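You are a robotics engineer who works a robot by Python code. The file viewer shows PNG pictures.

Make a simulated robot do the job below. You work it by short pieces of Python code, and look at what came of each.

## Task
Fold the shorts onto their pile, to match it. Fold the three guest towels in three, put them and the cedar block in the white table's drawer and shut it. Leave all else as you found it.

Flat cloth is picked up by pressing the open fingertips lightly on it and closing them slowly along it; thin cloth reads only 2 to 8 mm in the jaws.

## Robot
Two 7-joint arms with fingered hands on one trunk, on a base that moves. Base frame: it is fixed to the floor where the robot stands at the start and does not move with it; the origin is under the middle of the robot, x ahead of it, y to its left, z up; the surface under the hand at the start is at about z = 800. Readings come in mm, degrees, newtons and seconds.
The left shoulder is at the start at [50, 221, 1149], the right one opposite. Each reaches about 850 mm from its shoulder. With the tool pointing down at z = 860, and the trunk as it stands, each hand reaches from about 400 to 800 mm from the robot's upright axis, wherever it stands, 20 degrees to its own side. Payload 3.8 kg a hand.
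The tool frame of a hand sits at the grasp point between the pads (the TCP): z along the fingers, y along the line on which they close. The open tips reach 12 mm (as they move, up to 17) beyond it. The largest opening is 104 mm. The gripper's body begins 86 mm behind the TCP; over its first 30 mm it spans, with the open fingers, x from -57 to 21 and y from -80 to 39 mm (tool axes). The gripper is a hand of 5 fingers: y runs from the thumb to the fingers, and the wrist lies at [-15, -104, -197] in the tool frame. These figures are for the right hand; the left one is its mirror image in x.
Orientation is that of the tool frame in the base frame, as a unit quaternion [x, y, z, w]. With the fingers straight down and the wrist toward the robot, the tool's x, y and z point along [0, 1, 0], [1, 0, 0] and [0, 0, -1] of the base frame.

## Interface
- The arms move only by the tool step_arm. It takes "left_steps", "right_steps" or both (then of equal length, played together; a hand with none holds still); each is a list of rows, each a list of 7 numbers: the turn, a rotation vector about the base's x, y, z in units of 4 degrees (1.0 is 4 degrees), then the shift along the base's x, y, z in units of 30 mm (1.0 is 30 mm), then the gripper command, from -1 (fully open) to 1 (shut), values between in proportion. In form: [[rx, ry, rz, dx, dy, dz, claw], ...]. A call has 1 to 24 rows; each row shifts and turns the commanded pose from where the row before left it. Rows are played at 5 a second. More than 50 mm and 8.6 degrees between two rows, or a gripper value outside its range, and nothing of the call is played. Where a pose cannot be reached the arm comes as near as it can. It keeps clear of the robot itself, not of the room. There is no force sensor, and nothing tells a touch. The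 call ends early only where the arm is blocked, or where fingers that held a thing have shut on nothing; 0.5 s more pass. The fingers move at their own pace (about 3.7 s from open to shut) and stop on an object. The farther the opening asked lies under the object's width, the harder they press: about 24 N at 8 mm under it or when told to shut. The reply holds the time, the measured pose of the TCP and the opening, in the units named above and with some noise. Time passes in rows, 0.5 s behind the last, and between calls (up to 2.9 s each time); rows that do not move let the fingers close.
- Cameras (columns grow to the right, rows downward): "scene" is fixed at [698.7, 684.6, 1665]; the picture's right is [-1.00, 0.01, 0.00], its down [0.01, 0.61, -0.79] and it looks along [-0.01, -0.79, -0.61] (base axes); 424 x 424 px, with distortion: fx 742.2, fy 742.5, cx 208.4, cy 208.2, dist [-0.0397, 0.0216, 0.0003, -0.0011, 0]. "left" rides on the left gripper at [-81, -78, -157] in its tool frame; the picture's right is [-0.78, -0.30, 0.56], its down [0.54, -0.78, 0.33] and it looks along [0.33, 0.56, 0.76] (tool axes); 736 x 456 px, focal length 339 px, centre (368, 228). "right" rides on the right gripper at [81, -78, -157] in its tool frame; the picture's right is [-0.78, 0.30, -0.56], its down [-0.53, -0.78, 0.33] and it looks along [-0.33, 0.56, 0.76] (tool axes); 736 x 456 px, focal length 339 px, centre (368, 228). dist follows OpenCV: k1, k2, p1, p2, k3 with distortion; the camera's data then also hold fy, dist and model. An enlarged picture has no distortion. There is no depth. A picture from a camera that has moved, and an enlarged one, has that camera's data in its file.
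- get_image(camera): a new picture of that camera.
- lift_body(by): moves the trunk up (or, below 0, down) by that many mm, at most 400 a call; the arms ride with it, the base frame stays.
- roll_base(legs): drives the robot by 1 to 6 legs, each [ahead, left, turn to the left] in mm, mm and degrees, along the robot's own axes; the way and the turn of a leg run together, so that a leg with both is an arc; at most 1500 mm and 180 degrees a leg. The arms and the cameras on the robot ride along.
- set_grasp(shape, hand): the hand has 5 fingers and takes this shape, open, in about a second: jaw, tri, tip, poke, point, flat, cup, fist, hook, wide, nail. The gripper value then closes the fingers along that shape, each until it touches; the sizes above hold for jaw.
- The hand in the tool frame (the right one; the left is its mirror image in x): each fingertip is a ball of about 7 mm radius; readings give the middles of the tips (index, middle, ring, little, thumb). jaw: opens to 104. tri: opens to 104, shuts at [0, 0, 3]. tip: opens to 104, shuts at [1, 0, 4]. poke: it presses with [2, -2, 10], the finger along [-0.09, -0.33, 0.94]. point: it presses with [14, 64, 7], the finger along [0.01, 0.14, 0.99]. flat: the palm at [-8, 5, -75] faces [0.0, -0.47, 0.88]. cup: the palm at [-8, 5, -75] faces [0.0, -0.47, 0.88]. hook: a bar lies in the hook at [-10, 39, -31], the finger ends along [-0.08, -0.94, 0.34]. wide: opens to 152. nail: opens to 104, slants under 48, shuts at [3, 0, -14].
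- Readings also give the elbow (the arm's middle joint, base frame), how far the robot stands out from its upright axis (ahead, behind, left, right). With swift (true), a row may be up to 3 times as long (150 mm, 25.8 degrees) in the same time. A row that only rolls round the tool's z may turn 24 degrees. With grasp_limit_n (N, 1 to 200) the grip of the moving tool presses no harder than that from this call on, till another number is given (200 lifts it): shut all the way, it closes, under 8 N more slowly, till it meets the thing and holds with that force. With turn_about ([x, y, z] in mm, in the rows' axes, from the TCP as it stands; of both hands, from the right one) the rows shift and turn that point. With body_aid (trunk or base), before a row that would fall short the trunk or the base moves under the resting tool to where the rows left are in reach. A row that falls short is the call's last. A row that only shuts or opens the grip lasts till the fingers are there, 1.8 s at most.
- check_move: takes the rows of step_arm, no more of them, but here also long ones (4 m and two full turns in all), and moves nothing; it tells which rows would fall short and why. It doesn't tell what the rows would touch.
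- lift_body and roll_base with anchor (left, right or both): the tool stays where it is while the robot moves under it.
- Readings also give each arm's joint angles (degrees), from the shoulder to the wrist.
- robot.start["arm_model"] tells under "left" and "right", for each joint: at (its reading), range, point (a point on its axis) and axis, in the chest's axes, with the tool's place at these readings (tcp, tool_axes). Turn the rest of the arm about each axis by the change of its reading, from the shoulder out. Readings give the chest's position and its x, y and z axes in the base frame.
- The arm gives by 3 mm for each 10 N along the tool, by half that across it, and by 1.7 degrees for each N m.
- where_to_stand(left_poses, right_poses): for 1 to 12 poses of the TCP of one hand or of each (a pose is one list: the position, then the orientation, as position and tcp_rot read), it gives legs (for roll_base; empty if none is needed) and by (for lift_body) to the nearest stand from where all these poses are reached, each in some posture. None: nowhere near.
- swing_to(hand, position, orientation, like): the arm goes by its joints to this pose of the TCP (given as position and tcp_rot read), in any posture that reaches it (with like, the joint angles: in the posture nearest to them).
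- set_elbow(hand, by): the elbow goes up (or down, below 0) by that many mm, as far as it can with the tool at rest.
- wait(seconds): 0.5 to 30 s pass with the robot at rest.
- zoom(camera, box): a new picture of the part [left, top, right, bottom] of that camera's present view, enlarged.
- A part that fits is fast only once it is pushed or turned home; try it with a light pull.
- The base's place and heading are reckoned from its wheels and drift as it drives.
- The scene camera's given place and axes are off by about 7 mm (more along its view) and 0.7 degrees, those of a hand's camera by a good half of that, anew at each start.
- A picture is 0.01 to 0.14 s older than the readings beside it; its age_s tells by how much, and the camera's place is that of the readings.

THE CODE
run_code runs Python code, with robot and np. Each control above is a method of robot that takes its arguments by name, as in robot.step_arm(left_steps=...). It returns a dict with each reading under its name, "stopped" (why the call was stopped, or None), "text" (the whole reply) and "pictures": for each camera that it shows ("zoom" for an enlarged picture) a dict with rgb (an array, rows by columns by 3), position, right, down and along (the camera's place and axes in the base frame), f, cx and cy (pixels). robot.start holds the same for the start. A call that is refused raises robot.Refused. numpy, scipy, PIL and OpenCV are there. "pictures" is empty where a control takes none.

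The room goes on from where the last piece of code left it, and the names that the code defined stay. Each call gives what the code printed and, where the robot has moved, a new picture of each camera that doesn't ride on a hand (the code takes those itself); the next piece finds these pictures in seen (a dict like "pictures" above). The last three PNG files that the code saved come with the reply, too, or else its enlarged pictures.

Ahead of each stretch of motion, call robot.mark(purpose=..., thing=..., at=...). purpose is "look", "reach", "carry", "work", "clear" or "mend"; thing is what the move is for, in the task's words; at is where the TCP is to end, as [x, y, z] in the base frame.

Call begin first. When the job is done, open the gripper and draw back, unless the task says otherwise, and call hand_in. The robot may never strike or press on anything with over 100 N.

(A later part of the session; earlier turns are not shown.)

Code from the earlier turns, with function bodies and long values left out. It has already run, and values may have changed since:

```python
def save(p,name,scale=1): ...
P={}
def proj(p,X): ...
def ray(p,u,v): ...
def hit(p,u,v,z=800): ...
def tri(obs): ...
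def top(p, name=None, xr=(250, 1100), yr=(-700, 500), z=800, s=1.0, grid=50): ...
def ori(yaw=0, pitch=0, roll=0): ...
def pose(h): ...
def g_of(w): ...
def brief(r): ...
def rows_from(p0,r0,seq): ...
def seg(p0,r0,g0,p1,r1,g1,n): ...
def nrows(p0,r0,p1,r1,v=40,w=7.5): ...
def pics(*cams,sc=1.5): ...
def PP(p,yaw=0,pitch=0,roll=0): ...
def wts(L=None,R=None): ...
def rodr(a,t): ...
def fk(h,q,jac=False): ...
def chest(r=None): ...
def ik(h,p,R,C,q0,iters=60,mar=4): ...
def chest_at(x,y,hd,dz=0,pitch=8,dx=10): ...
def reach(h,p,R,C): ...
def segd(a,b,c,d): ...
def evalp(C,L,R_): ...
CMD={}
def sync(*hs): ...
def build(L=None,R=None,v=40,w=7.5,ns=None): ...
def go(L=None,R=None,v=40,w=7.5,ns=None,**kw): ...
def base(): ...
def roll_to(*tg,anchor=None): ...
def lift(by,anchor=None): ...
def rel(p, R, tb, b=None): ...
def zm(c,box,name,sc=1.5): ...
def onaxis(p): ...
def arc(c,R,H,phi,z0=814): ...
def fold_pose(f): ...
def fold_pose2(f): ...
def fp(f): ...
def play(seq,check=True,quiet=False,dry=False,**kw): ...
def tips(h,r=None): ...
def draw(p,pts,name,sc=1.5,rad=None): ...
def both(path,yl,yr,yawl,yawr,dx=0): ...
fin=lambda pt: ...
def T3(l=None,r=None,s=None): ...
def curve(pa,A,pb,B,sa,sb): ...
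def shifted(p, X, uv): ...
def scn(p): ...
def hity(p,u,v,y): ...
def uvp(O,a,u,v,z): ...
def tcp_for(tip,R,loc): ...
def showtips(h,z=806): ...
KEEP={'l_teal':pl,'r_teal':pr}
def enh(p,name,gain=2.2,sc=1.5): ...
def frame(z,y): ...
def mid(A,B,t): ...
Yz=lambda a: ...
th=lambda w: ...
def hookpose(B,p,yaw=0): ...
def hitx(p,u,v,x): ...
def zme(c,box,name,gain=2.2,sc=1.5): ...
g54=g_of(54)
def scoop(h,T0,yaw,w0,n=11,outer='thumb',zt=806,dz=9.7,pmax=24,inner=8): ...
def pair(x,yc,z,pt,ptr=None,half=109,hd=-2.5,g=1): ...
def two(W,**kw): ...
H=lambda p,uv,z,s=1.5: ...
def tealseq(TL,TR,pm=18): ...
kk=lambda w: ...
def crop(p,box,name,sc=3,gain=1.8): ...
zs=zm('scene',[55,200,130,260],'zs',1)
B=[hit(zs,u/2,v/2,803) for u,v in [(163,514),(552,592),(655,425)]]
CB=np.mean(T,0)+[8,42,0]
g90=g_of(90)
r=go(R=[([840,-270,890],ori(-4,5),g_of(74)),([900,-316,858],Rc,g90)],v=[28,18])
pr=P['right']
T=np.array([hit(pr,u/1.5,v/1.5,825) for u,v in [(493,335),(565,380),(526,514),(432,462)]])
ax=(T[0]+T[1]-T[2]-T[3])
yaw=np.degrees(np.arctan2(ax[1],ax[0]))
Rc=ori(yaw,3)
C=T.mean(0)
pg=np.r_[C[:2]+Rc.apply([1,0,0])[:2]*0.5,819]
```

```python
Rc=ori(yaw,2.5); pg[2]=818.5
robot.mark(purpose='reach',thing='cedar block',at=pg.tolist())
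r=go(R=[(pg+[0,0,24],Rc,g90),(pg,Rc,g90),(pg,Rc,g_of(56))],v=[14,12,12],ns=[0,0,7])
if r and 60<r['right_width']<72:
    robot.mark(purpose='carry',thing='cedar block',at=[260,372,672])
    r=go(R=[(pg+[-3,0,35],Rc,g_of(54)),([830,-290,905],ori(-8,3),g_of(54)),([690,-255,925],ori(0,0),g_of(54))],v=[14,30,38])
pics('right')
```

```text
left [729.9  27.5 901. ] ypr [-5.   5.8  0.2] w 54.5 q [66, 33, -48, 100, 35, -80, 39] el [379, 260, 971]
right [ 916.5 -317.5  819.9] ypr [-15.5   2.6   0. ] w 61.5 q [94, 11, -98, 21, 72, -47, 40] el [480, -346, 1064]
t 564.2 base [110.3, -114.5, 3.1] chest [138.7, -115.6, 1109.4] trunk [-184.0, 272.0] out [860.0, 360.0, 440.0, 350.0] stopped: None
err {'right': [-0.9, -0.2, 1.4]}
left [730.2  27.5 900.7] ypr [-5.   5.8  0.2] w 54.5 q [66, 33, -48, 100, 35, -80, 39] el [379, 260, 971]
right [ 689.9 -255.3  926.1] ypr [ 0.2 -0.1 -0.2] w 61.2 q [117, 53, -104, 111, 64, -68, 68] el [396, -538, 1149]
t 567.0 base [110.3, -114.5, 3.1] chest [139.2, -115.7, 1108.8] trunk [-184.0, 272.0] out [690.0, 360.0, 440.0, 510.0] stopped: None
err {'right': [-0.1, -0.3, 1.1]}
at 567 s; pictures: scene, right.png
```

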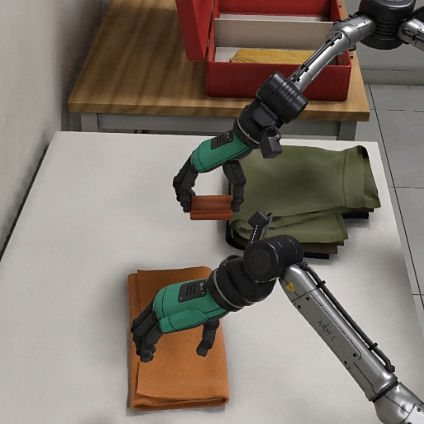

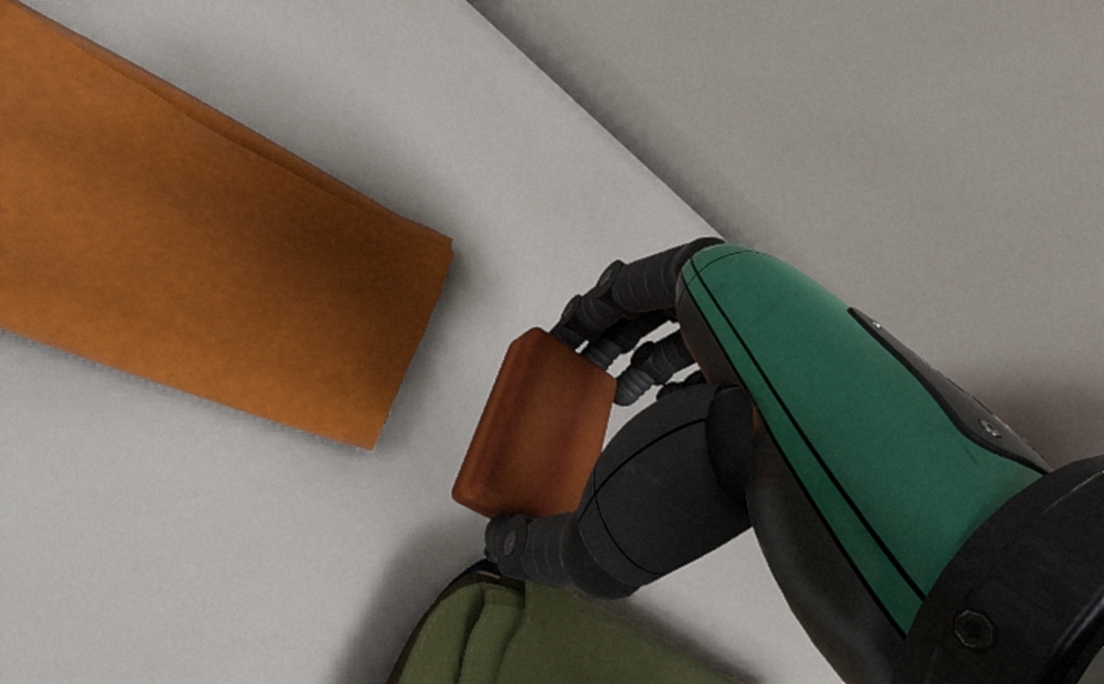

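```python
robot.mark(purpose='carry',thing='cedar block',at=[260,372,672])
r=roll_to((-160,105,-2),(-170,500,-2))
pics('left','right'); KEEP['l_c2']=P['left']; KEEP['r_c2']=P['right']; enh(P['left'],'left.png',1.3); enh(P['right'],'right.png',1.2)
```

```text
left [466.5 585.1 900.9] ypr [-10.    5.8   0.1] w 54.5 q [66, 33, -48, 100, 35, -80, 39] el [138, 847, 971]
right [401.  307.3 926.1] ypr [-4.9 -0.2 -0.2] w 61.3 q [117, 53, -104, 111, 64, -68, 68] el [83, 51, 1149]
t 572.1 base [-161.3, 493.3, -2.0] chest [-135.2, 495.4, 1109.1] trunk [-184.0, 272.0] out [690.0, 370.0, 440.0, 510.0] stopped: None
at 572 s; pictures: scene, left.png, right.png
```

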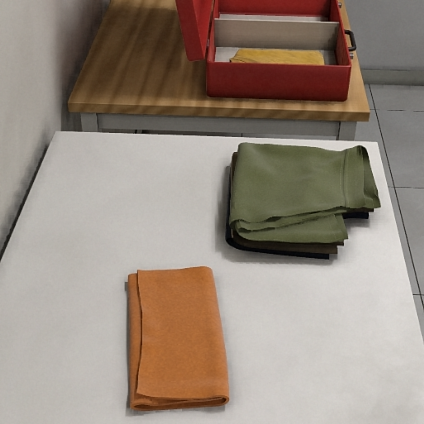

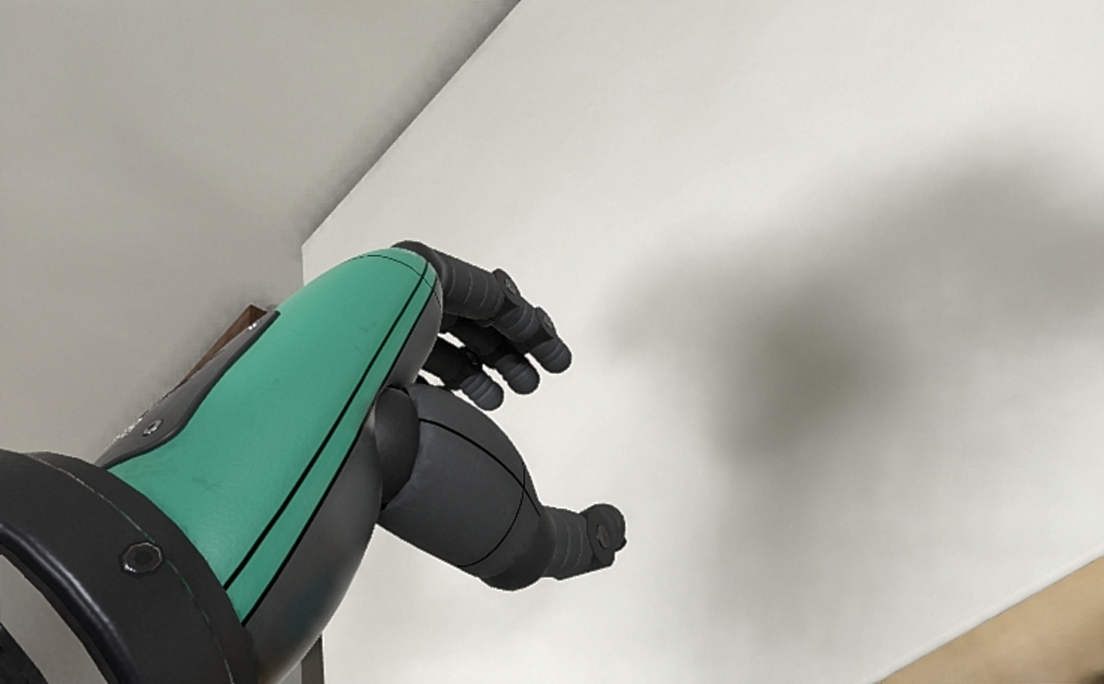

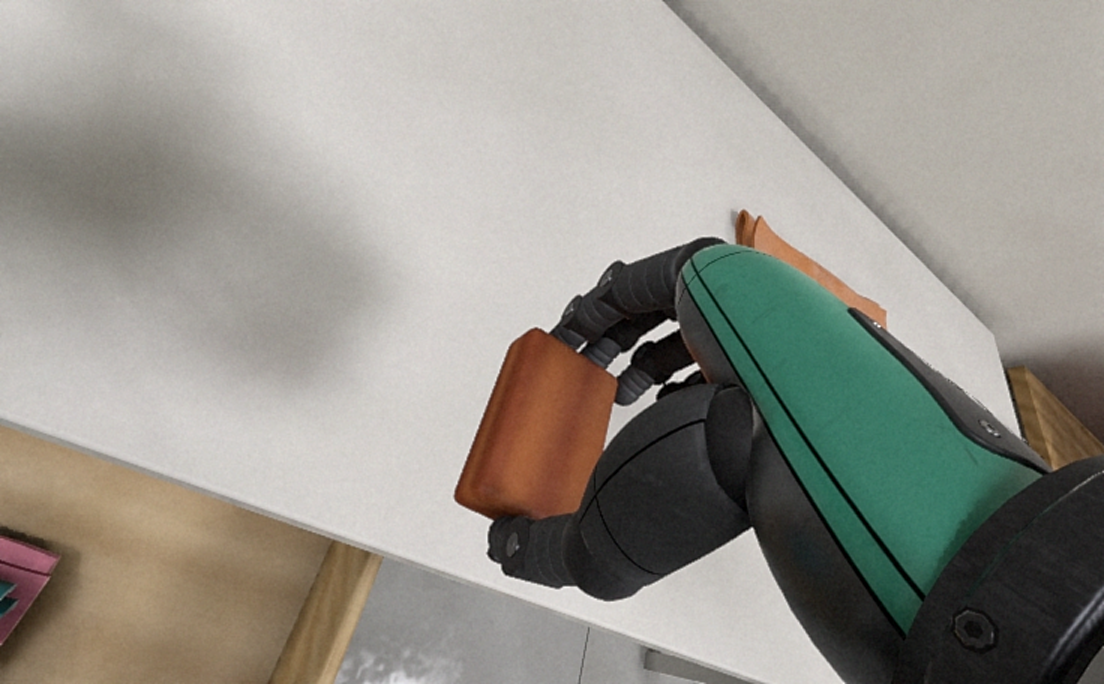

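```python
pl=P['left']; pr=P['right']
print('edge',H(pl,[(875,680),(1103,550)],802),H(pr,[(0,420),(380,550),(640,640)],802),'corner',H(pl,[(303,245)],802))
print('R floor',H(pr,[(333,542),(270,683)],655),'R top out',H(pr,[(382,556),(336,683)],759),'pink corner',H(pr,[(60,557)],667))
r=go(R=[([330,330,890],ori(25,4),g_of(54)),([285,355,815],ori(52,14),g_of(54))],v=30,w=7.5)
if r:
    pics('right'); KEEP['r_c3']=P['right']; enh(P['right'],'right.png',1.3)
```

```text
edge [[365.0, 557.0], [364.0, 473.0]] [[360.0, 477.0], [359.0, 317.0], [357.0, 135.0]] corner [[1080.0, 850.0]]
R floor [[369.0, 311.0], [279.0, 311.0]] R top out [[360.0, 302.0], [297.0, 300.0]] pink corner [[317.0, 451.0]]
left [466.2 584.3 901.2] ypr [-10.    5.8   0.2] w 54.5 q [66, 33, -48, 100, 35, -80, 39] el [138, 847, 970]
right [284.5 353.7 814.9] ypr [52.1 14.1 -0. ] w 61.3 q [106, 73, -118, 126, 73, -20, 4] el [-2, -3, 1096]
t 574.3 base [-161.3, 493.2, -2.0] chest [-135.2, 494.4, 1107.7] trunk [-184.0, 272.0] out [690.0, 370.0, 440.0, 560.0] stopped: None
err {'right': [-0.5, -1.3, -0.1]}
at 574 s; pictures: scene, right.png
```

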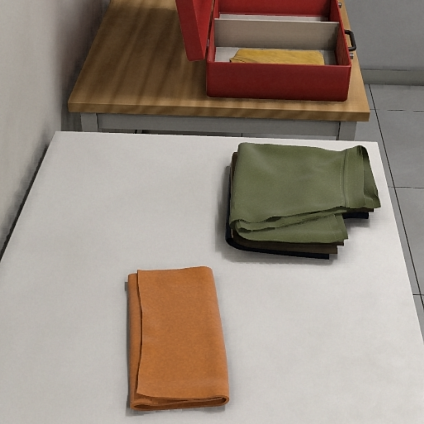

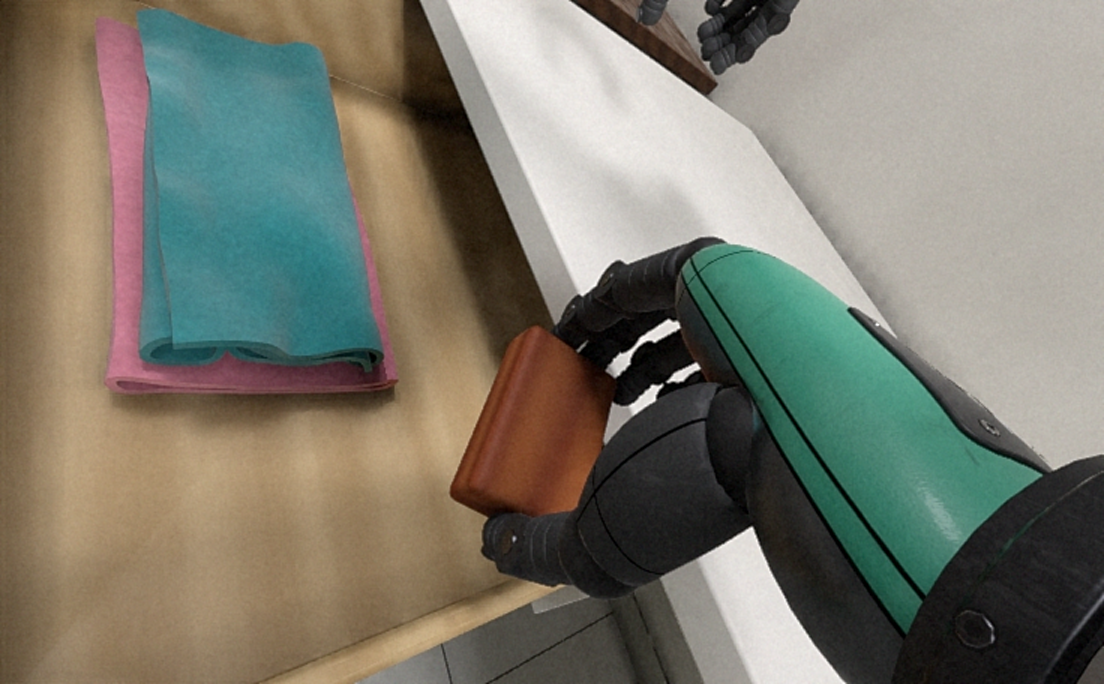

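```python
z1=zme('right',[60,190,280,290],'za',1.5,1.7); z2=zme('right',[50,0,290,170],'zb',1.5,1.5); z3=zme('right',[180,205,280,275],'zr',1.6,1.5)
pr=P['right']; print(pr['position'])
for nm,(u,v) in dict(pink_near=(108,384),pink_far=(398,381),teal_near=(139,352),teal_far=(384,358),teal_fartop=(368,345),teal_bot=(368,372),teal_top_mid=(230,341)).items(): print(nm,hity(pr,u/1.5,v/1.5,453).round())
```

```text
[150.1 314.2 948.5]
pink_near [172. 453. 679.]
pink_far [319. 453. 667.]
teal_near [180. 453. 707.]
teal_far [295. 453. 699.]
teal_fartop [279. 453. 714.]
teal_bot [292. 453. 681.]
teal_top_mid [212. 453. 717.]
at 574 s; pictures: za.png, zb.png, zr.png
```

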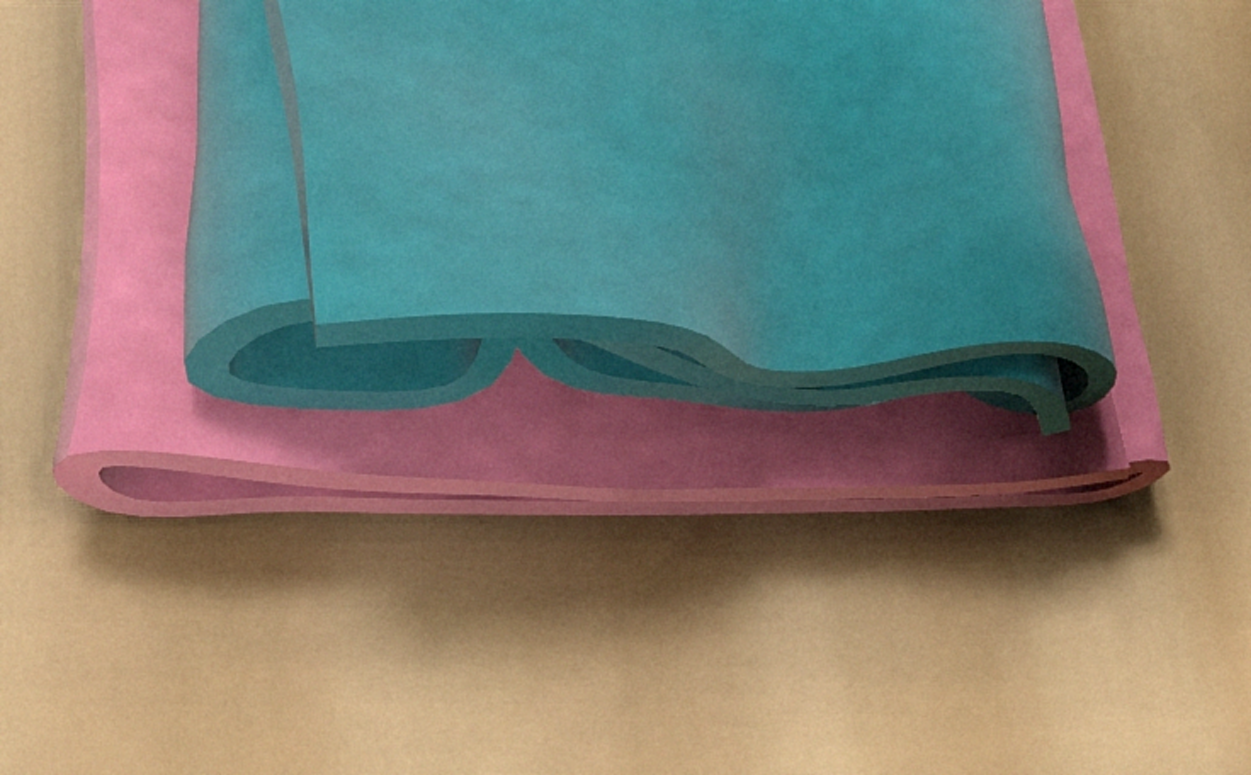

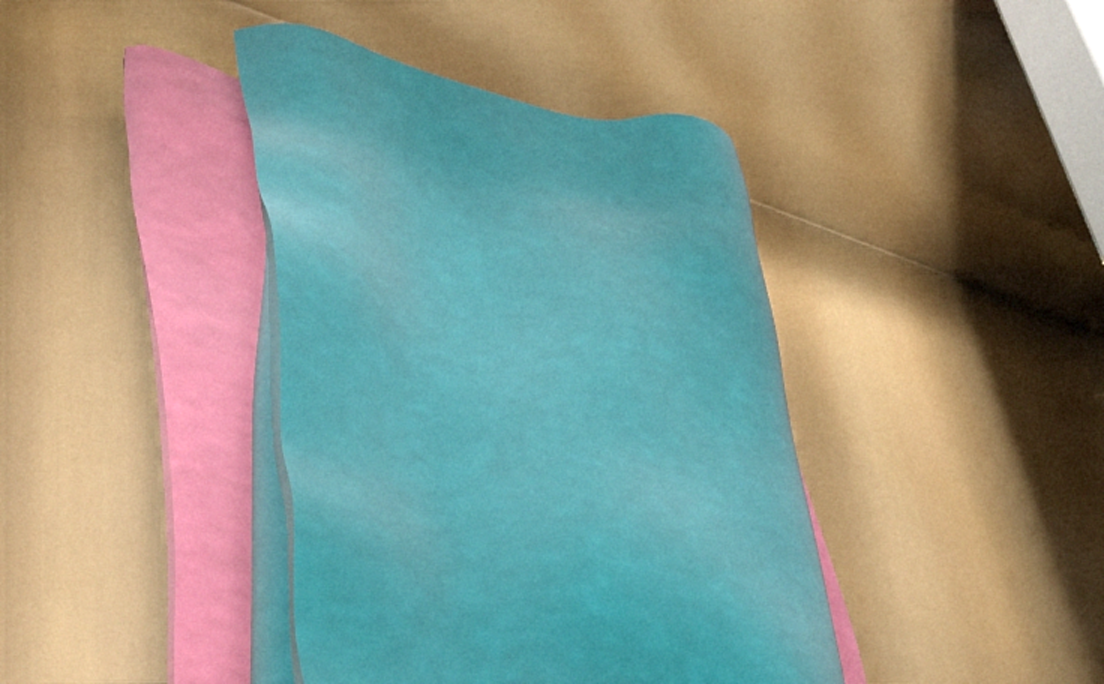

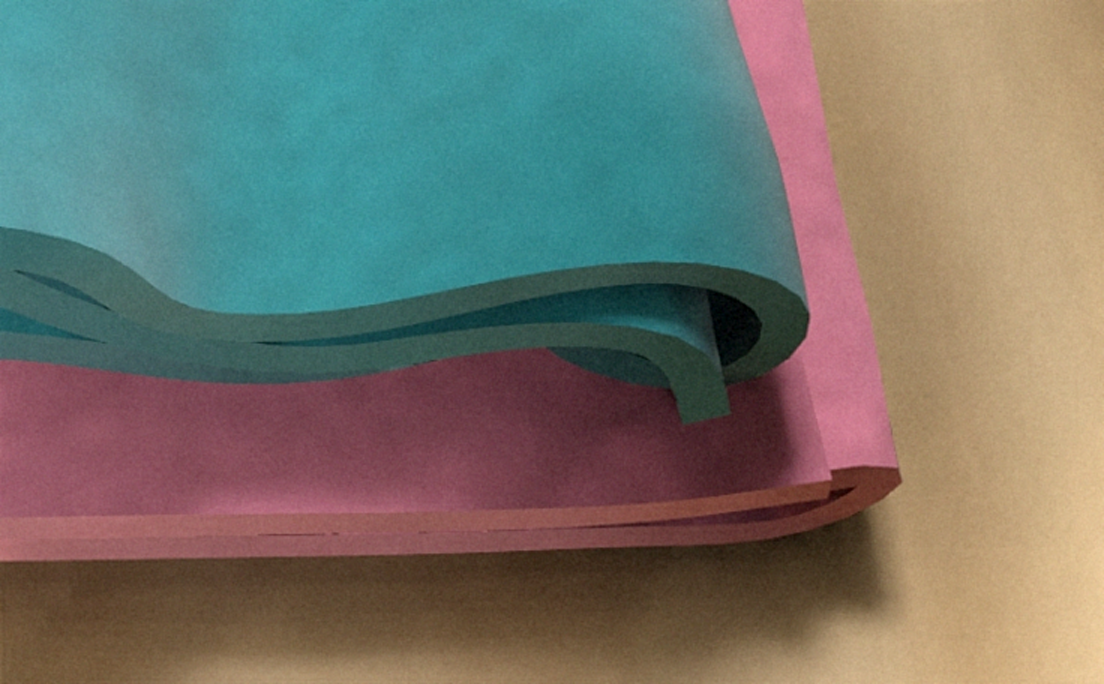

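```python
z1=zme('right',[65,235,155,275],'za',2.4,1.5)
Rk=ori(0,2.5); gk=g_of(54)
robot.mark(purpose='carry',thing='cedar block',at=[255,384,672])
r=go(R=[([262,378,765],ori(18,6),gk),([255,385,705],Rk,gk),([255,385,672],Rk,gk)],v=[20,20,9])
pics('right'); enh(P['right'],'right.png',1.3)
```

```text
left [466.2 584.5 901. ] ypr [-10.    5.8   0.2] w 54.5 q [66, 33, -48, 100, 35, -80, 39] el [138, 847, 970]
right [254.2 384.6 672.2] ypr [0.2 2.6 0.3] w 61.3 q [73, 47, -106, 122, 10, -70, 97] el [77, 70, 989]
t 577.3 base [-161.3, 493.3, -2.0] chest [-135.3, 494.5, 1107.8] trunk [-184.0, 272.0] out [690.0, 370.0, 440.0, 480.0] stopped: None
err {'right': [-0.8, -0.4, 0.2]}
at 577 s; pictures: scene, za.png, right.png
```

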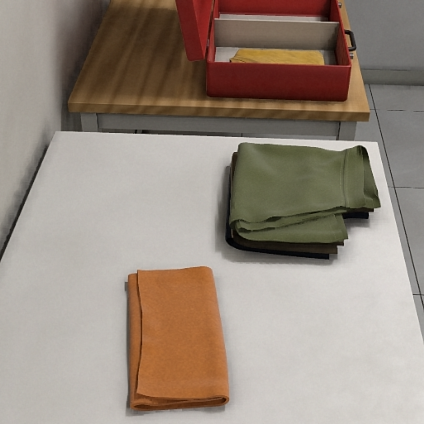

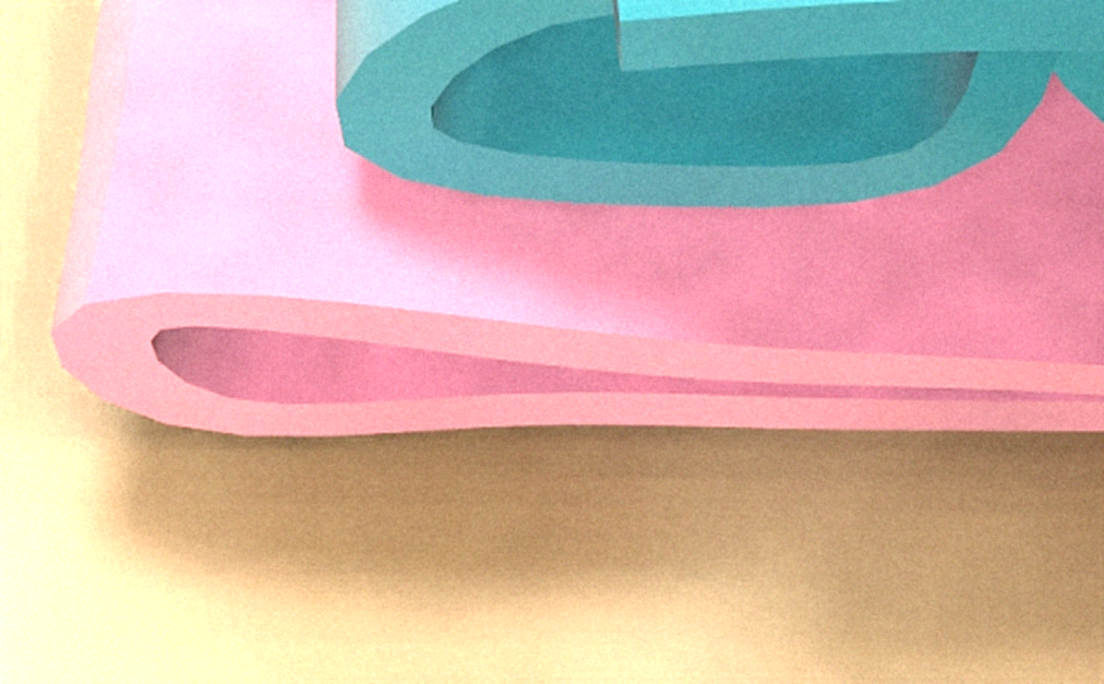

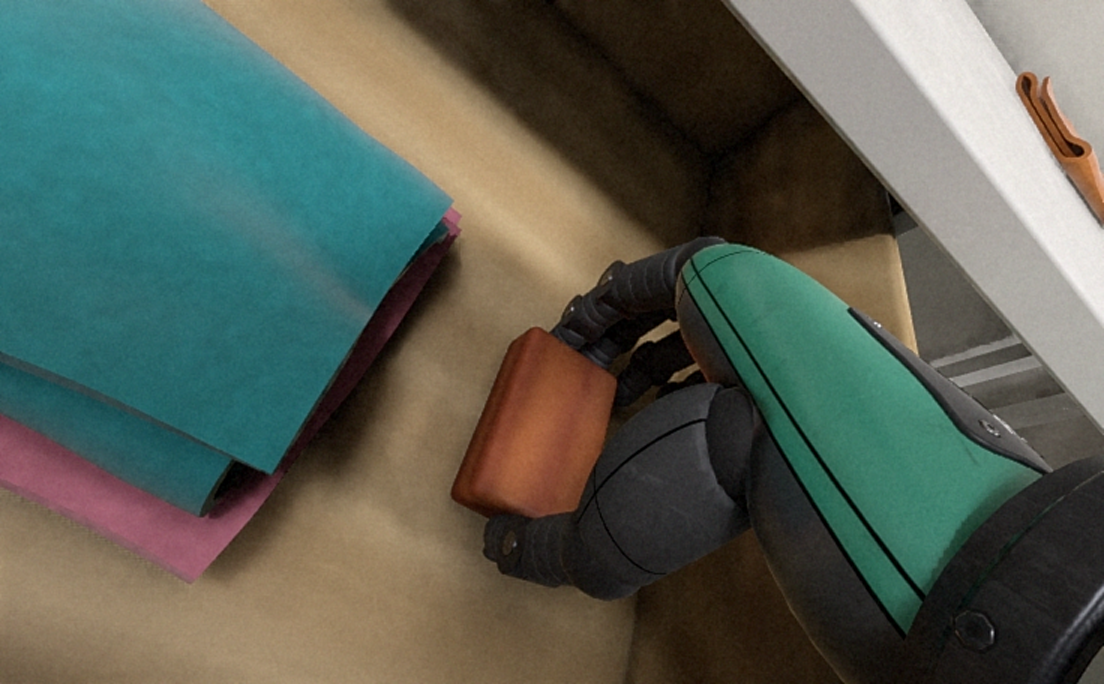

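```python
for zc in [667.5,663.5]:
    r=go(R=[([255,385,zc],Rk,gk)],v=4,quiet=True); e=pose('right')[0]-CMD['right'][0]; print(zc,e.round(1),r['right_width'])
    if e[2]>1.3: break
if e[2]>1.3:
    robot.mark(purpose='clear',thing='cedar block',at=[330,375,890])
    r=go(R=[([255,385,zc+1.5],Rk,g_of(80)),([255,385,720],Rk,g_of(80)),([262,380,800],ori(3,0),g_of(66))],v=[20,20,35],ns=[4,0,0])
pics('right'); KEEP['r_c4']=P['right']; enh(P['right'],'right.png',1.3)
```

```text
667.5 [-0.1 -0.4  1.9] 61.3
left [466.  584.4 901.3] ypr [-10.    5.9   0.3] w 54.5 q [66, 33, -48, 100, 35, -80, 39] el [138, 847, 970]
right [261.4 378.7 801.3] ypr [ 3.1 -0.1  0.1] w 64.2 q [87, 55, -97, 135, 34, -76, 84] el [73, 44, 1051]
t 581.6 base [-161.3, 493.3, -2.0] chest [-135.3, 494.6, 1108.5] trunk [-184.0, 272.0] out [690.0, 370.0, 440.0, 500.0] stopped: None
err {'right': [-0.6, -1.3, 1.3]}
at 582 s; pictures: scene, right.png
```

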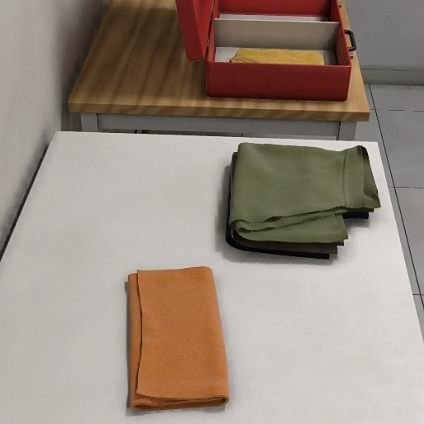

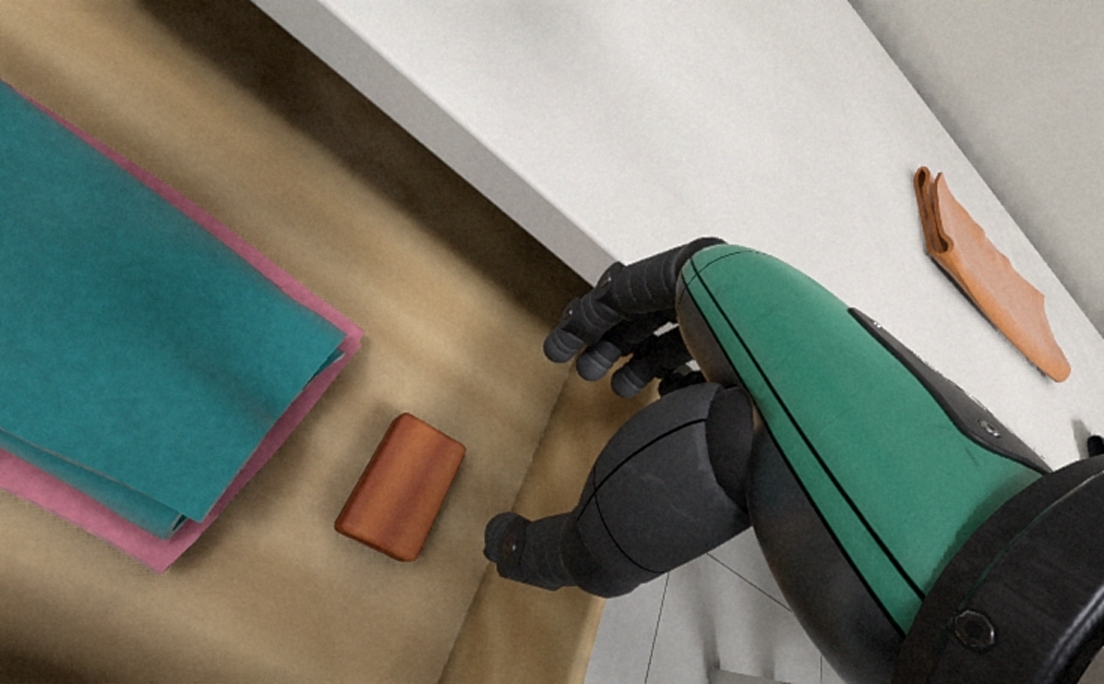

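```python
tb=(25,-122,3)
a,b=pair(672,-88,890,8,hd=5,half=111,g=g54)
La=rel(a[0],a[1],tb); Ra=rel(b[0],b[1],tb); print(La[0],Ra[0])
robot.mark(purpose='reach',thing='orange guest towel',at=[678,25,815])
r=go(L=[(None,None,g54),La+(g54,)],R=[([305,372,872],ori(5,0),g_of(58)),Ra+(g54,)],v=38)
if r:
    r=roll_to((-155,115,-2),tb)
    pics('left','right'); KEEP['l_o2']=P['left']; KEEP['r_o2']=P['right']
```

```text
[486.20126492 581.78085418 890.        ] [486.20126492 359.78085418 890.        ]
left [485.7 580.9 889.9] ypr [-9.2  8.   0.2] w 54.5 q [66, 31, -49, 96, 32, -76, 39] el [140, 839, 968]
right [485.5 358.8 890. ] ypr [8.9 8.1 0.1] w 54.1 q [96, 42, -88, 94, 52, -57, 52] el [125, 91, 1082]
t 584.1 base [-161.3, 493.2, -2.0] chest [-135.6, 494.6, 1109.8] trunk [-184.0, 272.0] out [720.0, 370.0, 430.0, 460.0] stopped: None
err {'left': [-0.5, -0.9, -0.1], 'right': [-0.7, -1.0, -0.0]}
left [658.4  33.1 889.2] ypr [-2.9  7.9  0.2] w 54.5 q [66, 31, -49, 96, 32, -76, 39] el [286, 253, 967]
right [ 682.  -187.1  889.2] ypr [15.   8.   0.1] w 54.1 q [96, 42, -88, 94, 52, -57, 52] el [353, -492, 1081]
t 588.8 base [26.5, -120.7, 3.9] chest [50.0, -119.9, 1109.9] trunk [-185.0, 272.0] out [720.0, 340.0, 430.0, 460.0] stopped: None
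at 589 s; pictures: scene, left.png, right.png
```

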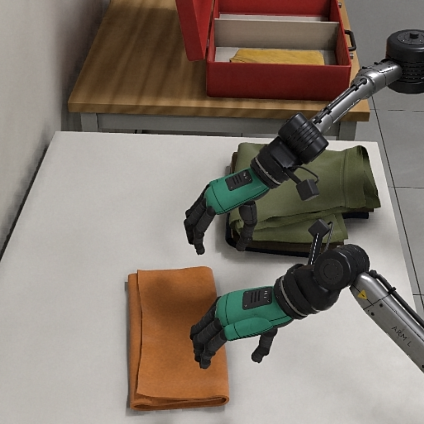

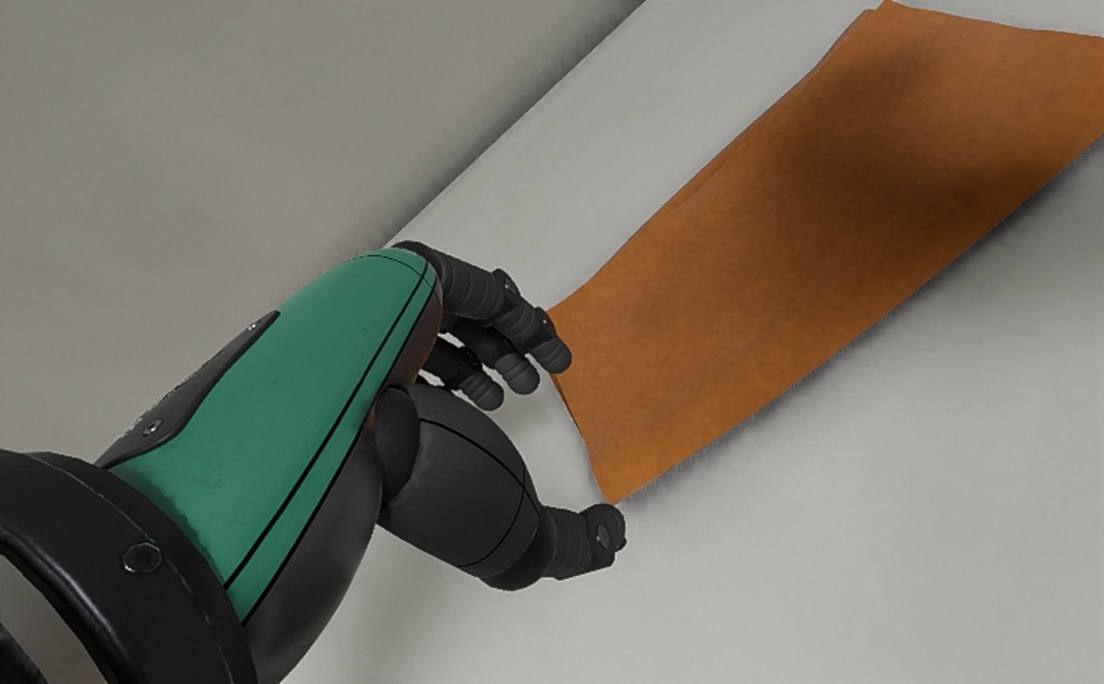

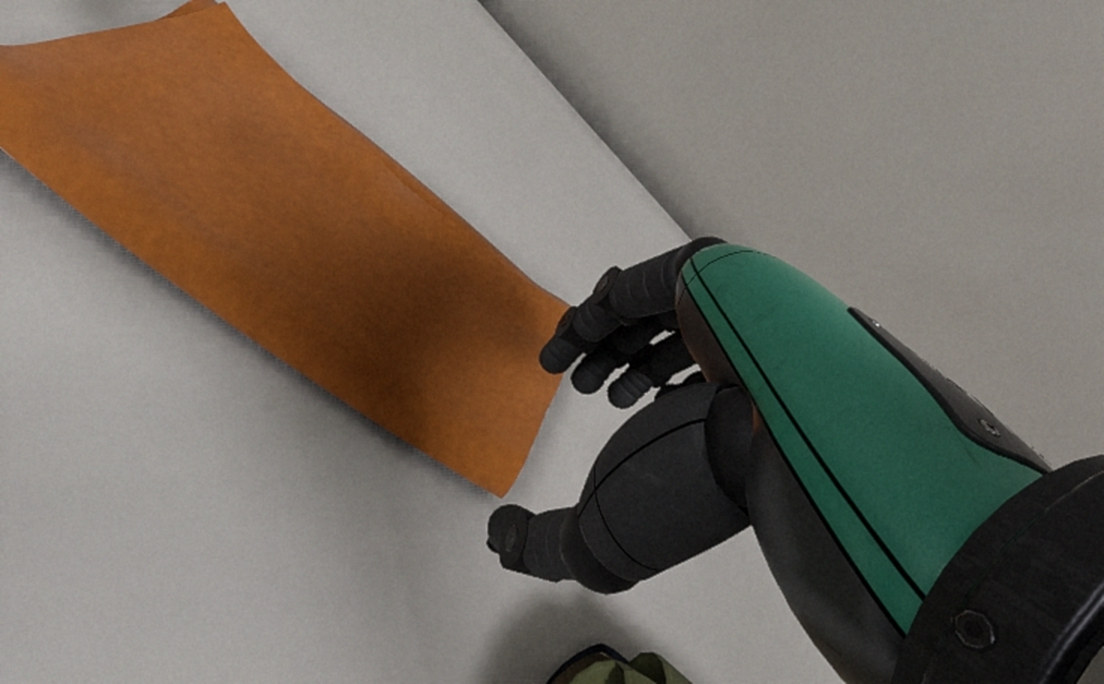

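```python
pl=P['left']; pr=P['right']
NL=np.array([hit(pl,u/1.5,v/1.5,812) for u,v in [(611,504),(660,476),(760,408)]]); NR=np.array([hit(pr,u/1.5,v/1.5,812) for u,v in [(502,497),(440,462),(300,375)]])
print(NL.round(1),NR.round(1))
yl=NL[0,1]-22; yr=NR[0,1]+20
TL=[np.interp(yl,NL[::-1,1],NL[::-1,0])-13,yl]; TR=[np.interp(yr,NR[:,1],NR[:,0])-13,yr]; print(TL,TR)
yaL,yaR=-4.5,14
sl=scoop('left',TL,yaL,54); sr=scoop('right',TR,yaR,54); print(sl[0][0],sr[0][0],np.linalg.norm(sl[0][0]-sr[0][0]),np.linalg.norm(sl[-1][0]-sr[-1][0]))
r=go(L=[(sl[0][0]+[0,0,30],sl[0][1],g54)],R=[(sr[0][0]+[0,0,30],sr[0][1],g54)],v=16)
if r:
    pics('left','right'); showtips('left',812); showtips('right',812)
    go(L=sl,R=sr,dry=True)
```

```text
[[661.   55.4 812. ]
 [660.4  26.5 812. ]
 [663.7 -29.  812. ]] [[ 695.2 -210.8  812. ]
 [ 686.5 -174.8  812. ]
 [ 672.  -101.9  812. ]]
[np.float64(647.5422087446951), np.float64(33.430695091420105)] [np.float64(677.3612927768338), np.float64(-190.7636414620232)]
[682.19234115  30.70367053 813.8218707 ] [ 711.08613059 -182.35509501  813.8218707 ] 215.00904315620775 209.41320923882964
left [681.2  31.4 843.9] ypr [-4.5  7.8  0.1] w 54.5 q [64, 28, -51, 88, 30, -68, 36] el [288, 239, 956]
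right [ 710.7 -182.3  844.9] ypr [14.   7.9  0.1] w 54.1 q [92, 36, -89, 84, 49, -52, 51] el [364, -468, 1061]
t 590.7 base [26.5, -120.7, 3.9] chest [49.4, -119.2, 1109.9] trunk [-185.0, 272.0] out [750.0, 340.0, 420.0, 440.0] stopped: None
err {'left': [-1.0, 0.7, 0.1], 'right': [-0.4, 0.1, 1.1]}
CHECK n=12 ['every row is in reach']
at 591 s; pictures: scene, left.png, right.png
```

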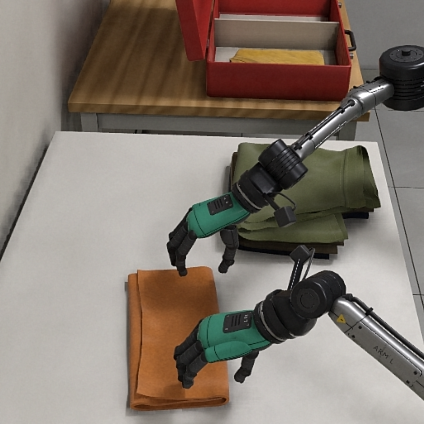

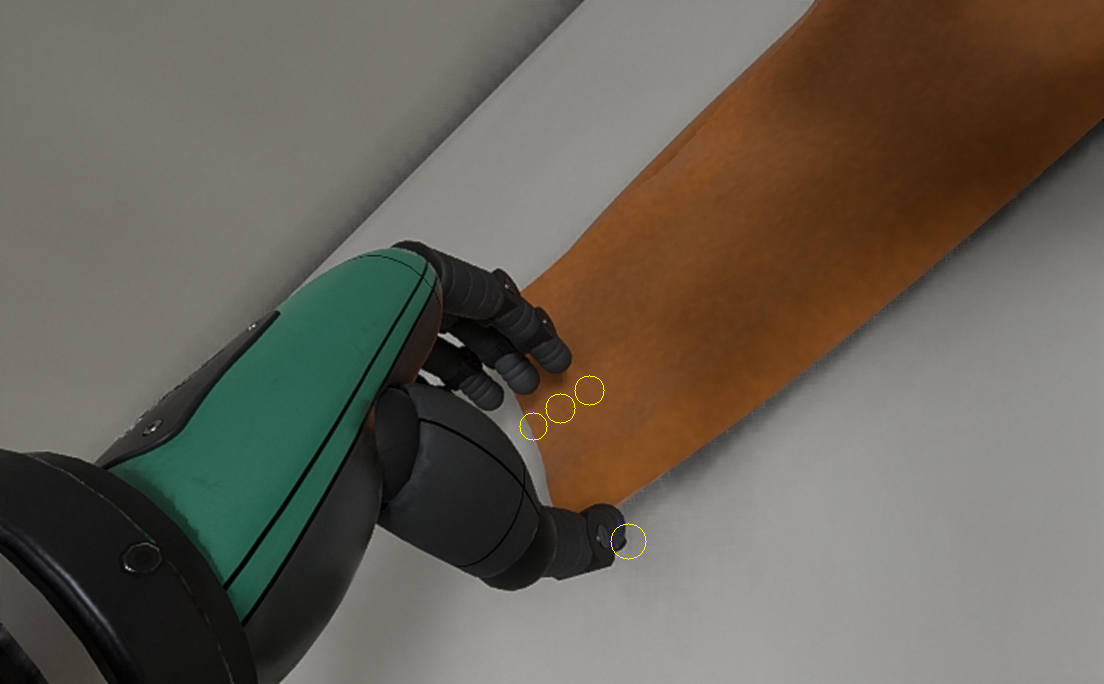

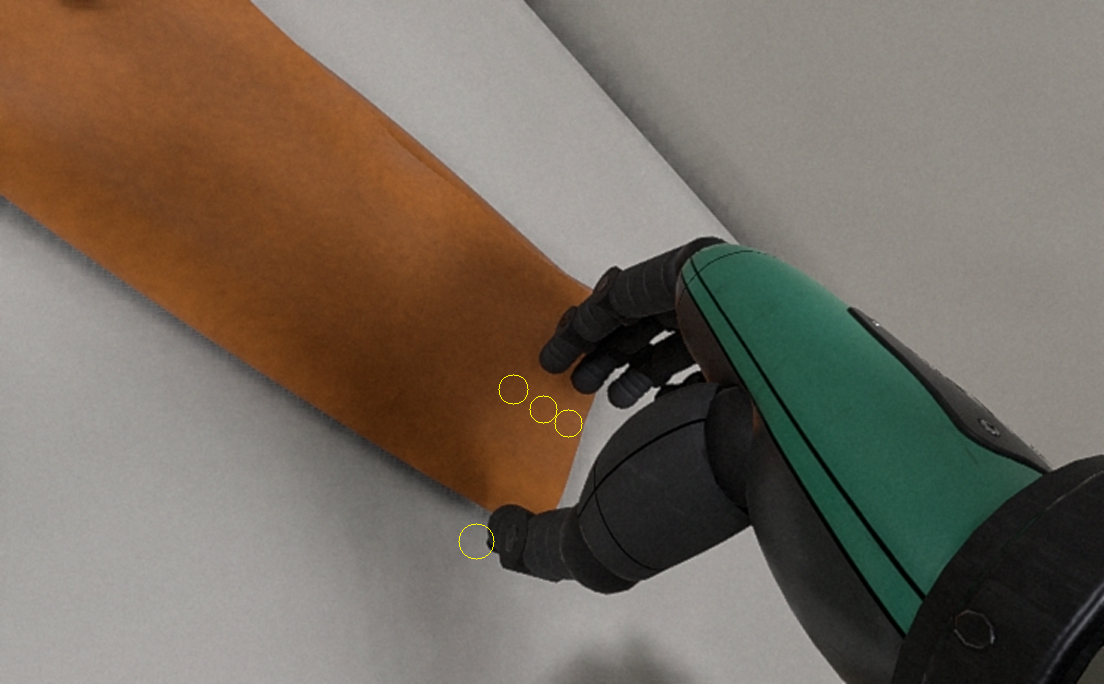

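```python
TR2=[TR[0]+1,TR[1]-5]; sr=scoop('right',TR2,yaR,54); sl=scoop('left',[TL[0]+1,TL[1]],yaL,54)
robot.mark(purpose='reach',thing='orange guest towel',at=sl[-1][0].tolist())
r=go(L=sl+[(None,None,1)],R=sr+[(None,None,1)],v=[10]+[40]*12,ns=[0]*12+[2])
pics('left','right','scene'); enh(P['left'],'left.png',1.5); enh(P['right'],'right.png',1.4)
```

```text
left [699.3  30.1 817.1] ypr [-4.8 24.1  0.1] w 9.2 q [54, 30, -51, 90, 11, -50, 46] el [256, 246, 924]
right [ 728.2 -182.4  818. ] ypr [14.3 24.2 -0.2] w 8.6 q [81, 39, -87, 87, 18, -41, 71] el [347, -481, 1021]
t 595.0 base [26.5, -120.7, 3.9] chest [47.9, -119.3, 1110.1] trunk [-185.0, 272.0] out [740.0, 340.0, 430.0, 450.0] stopped: None
err {'left': [-1.3, 0.8, 4.1], 'right': [-0.8, 0.7, 5.0]}
at 595 s; pictures: scene, scene.png, left.png, right.png
```

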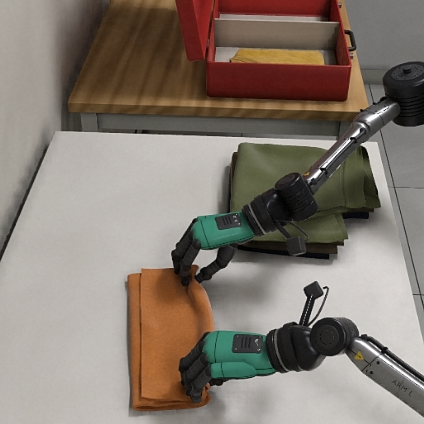

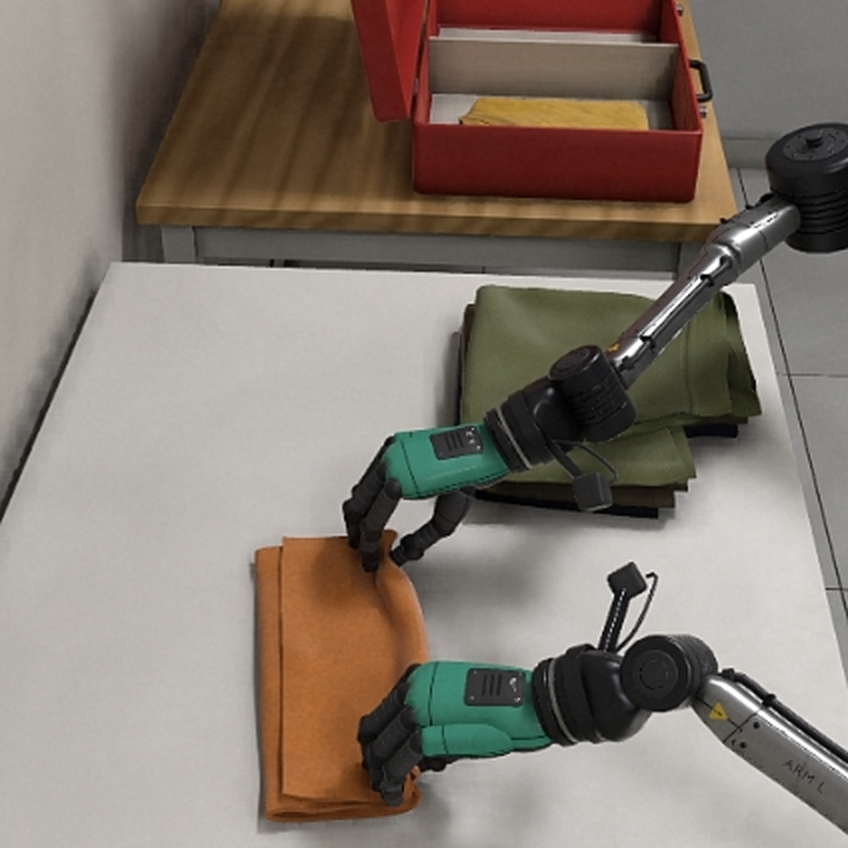

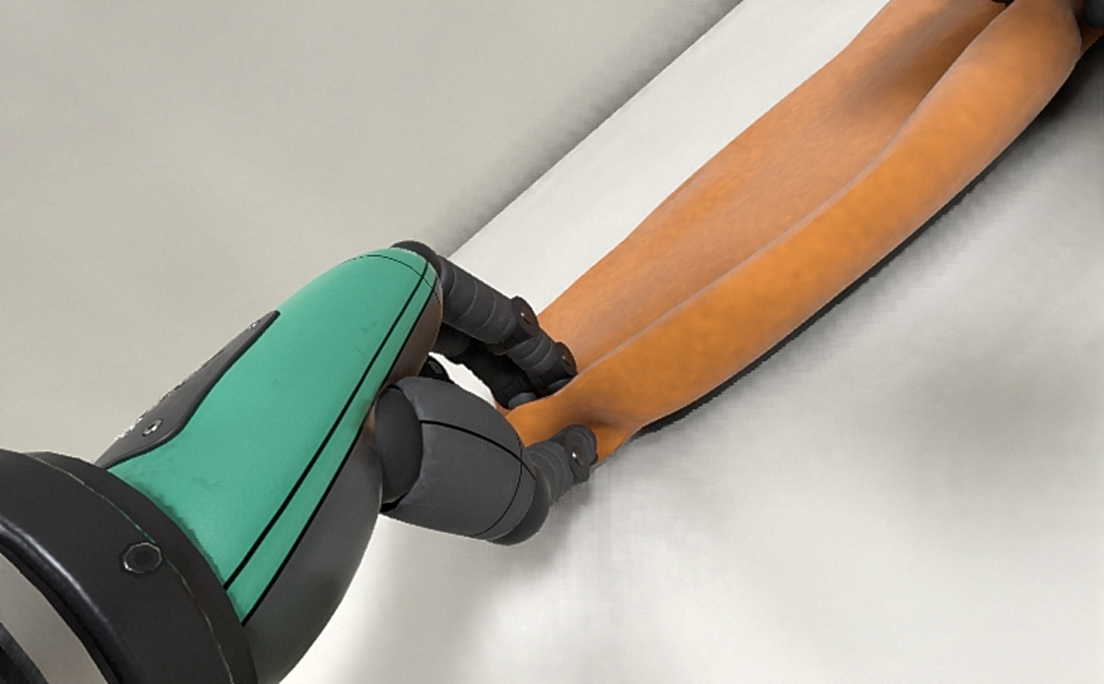

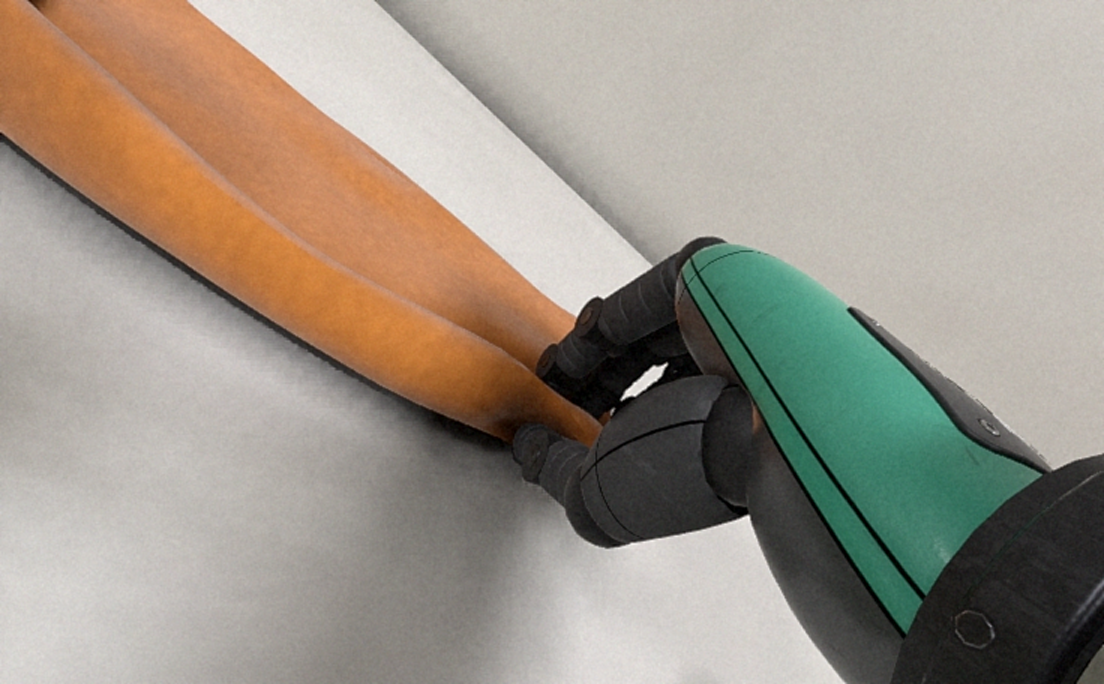

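```python
robot.mark(purpose='carry',thing='orange guest towel',at=[232,695,705])
ko=dict(half=108,hd=6)
r=two([(714,-76,850,16,dict(half=107.5,hd=7)),(706,-77,882,8,ko)],v=[11,13],w=5)
pics('scene'); zm('scene',[110,310,260,424],'zs',1); pics('left')
```

```text
left [693.2  30.  882.7] ypr [-3.1  8.1 -0.3] w 5.0 q [68, 26, -48, 86, 31, -72, 35] el [301, 230, 969]
right [ 717.2 -184.5  883.2] ypr [15.3  8.2  0. ] w 5.7 q [96, 37, -89, 84, 55, -53, 47] el [365, -470, 1081]
t 596.9 base [26.5, -120.7, 3.9] chest [49.3, -119.5, 1109.5] trunk [-185.0, 272.0] out [740.0, 340.0, 410.0, 440.0] stopped: None
err {'left': [-1.5, -0.4, 0.7], 'right': [-0.1, -0.1, 1.2]}
at 597 s; pictures: scene, scene.png, zs.png, left.png
```

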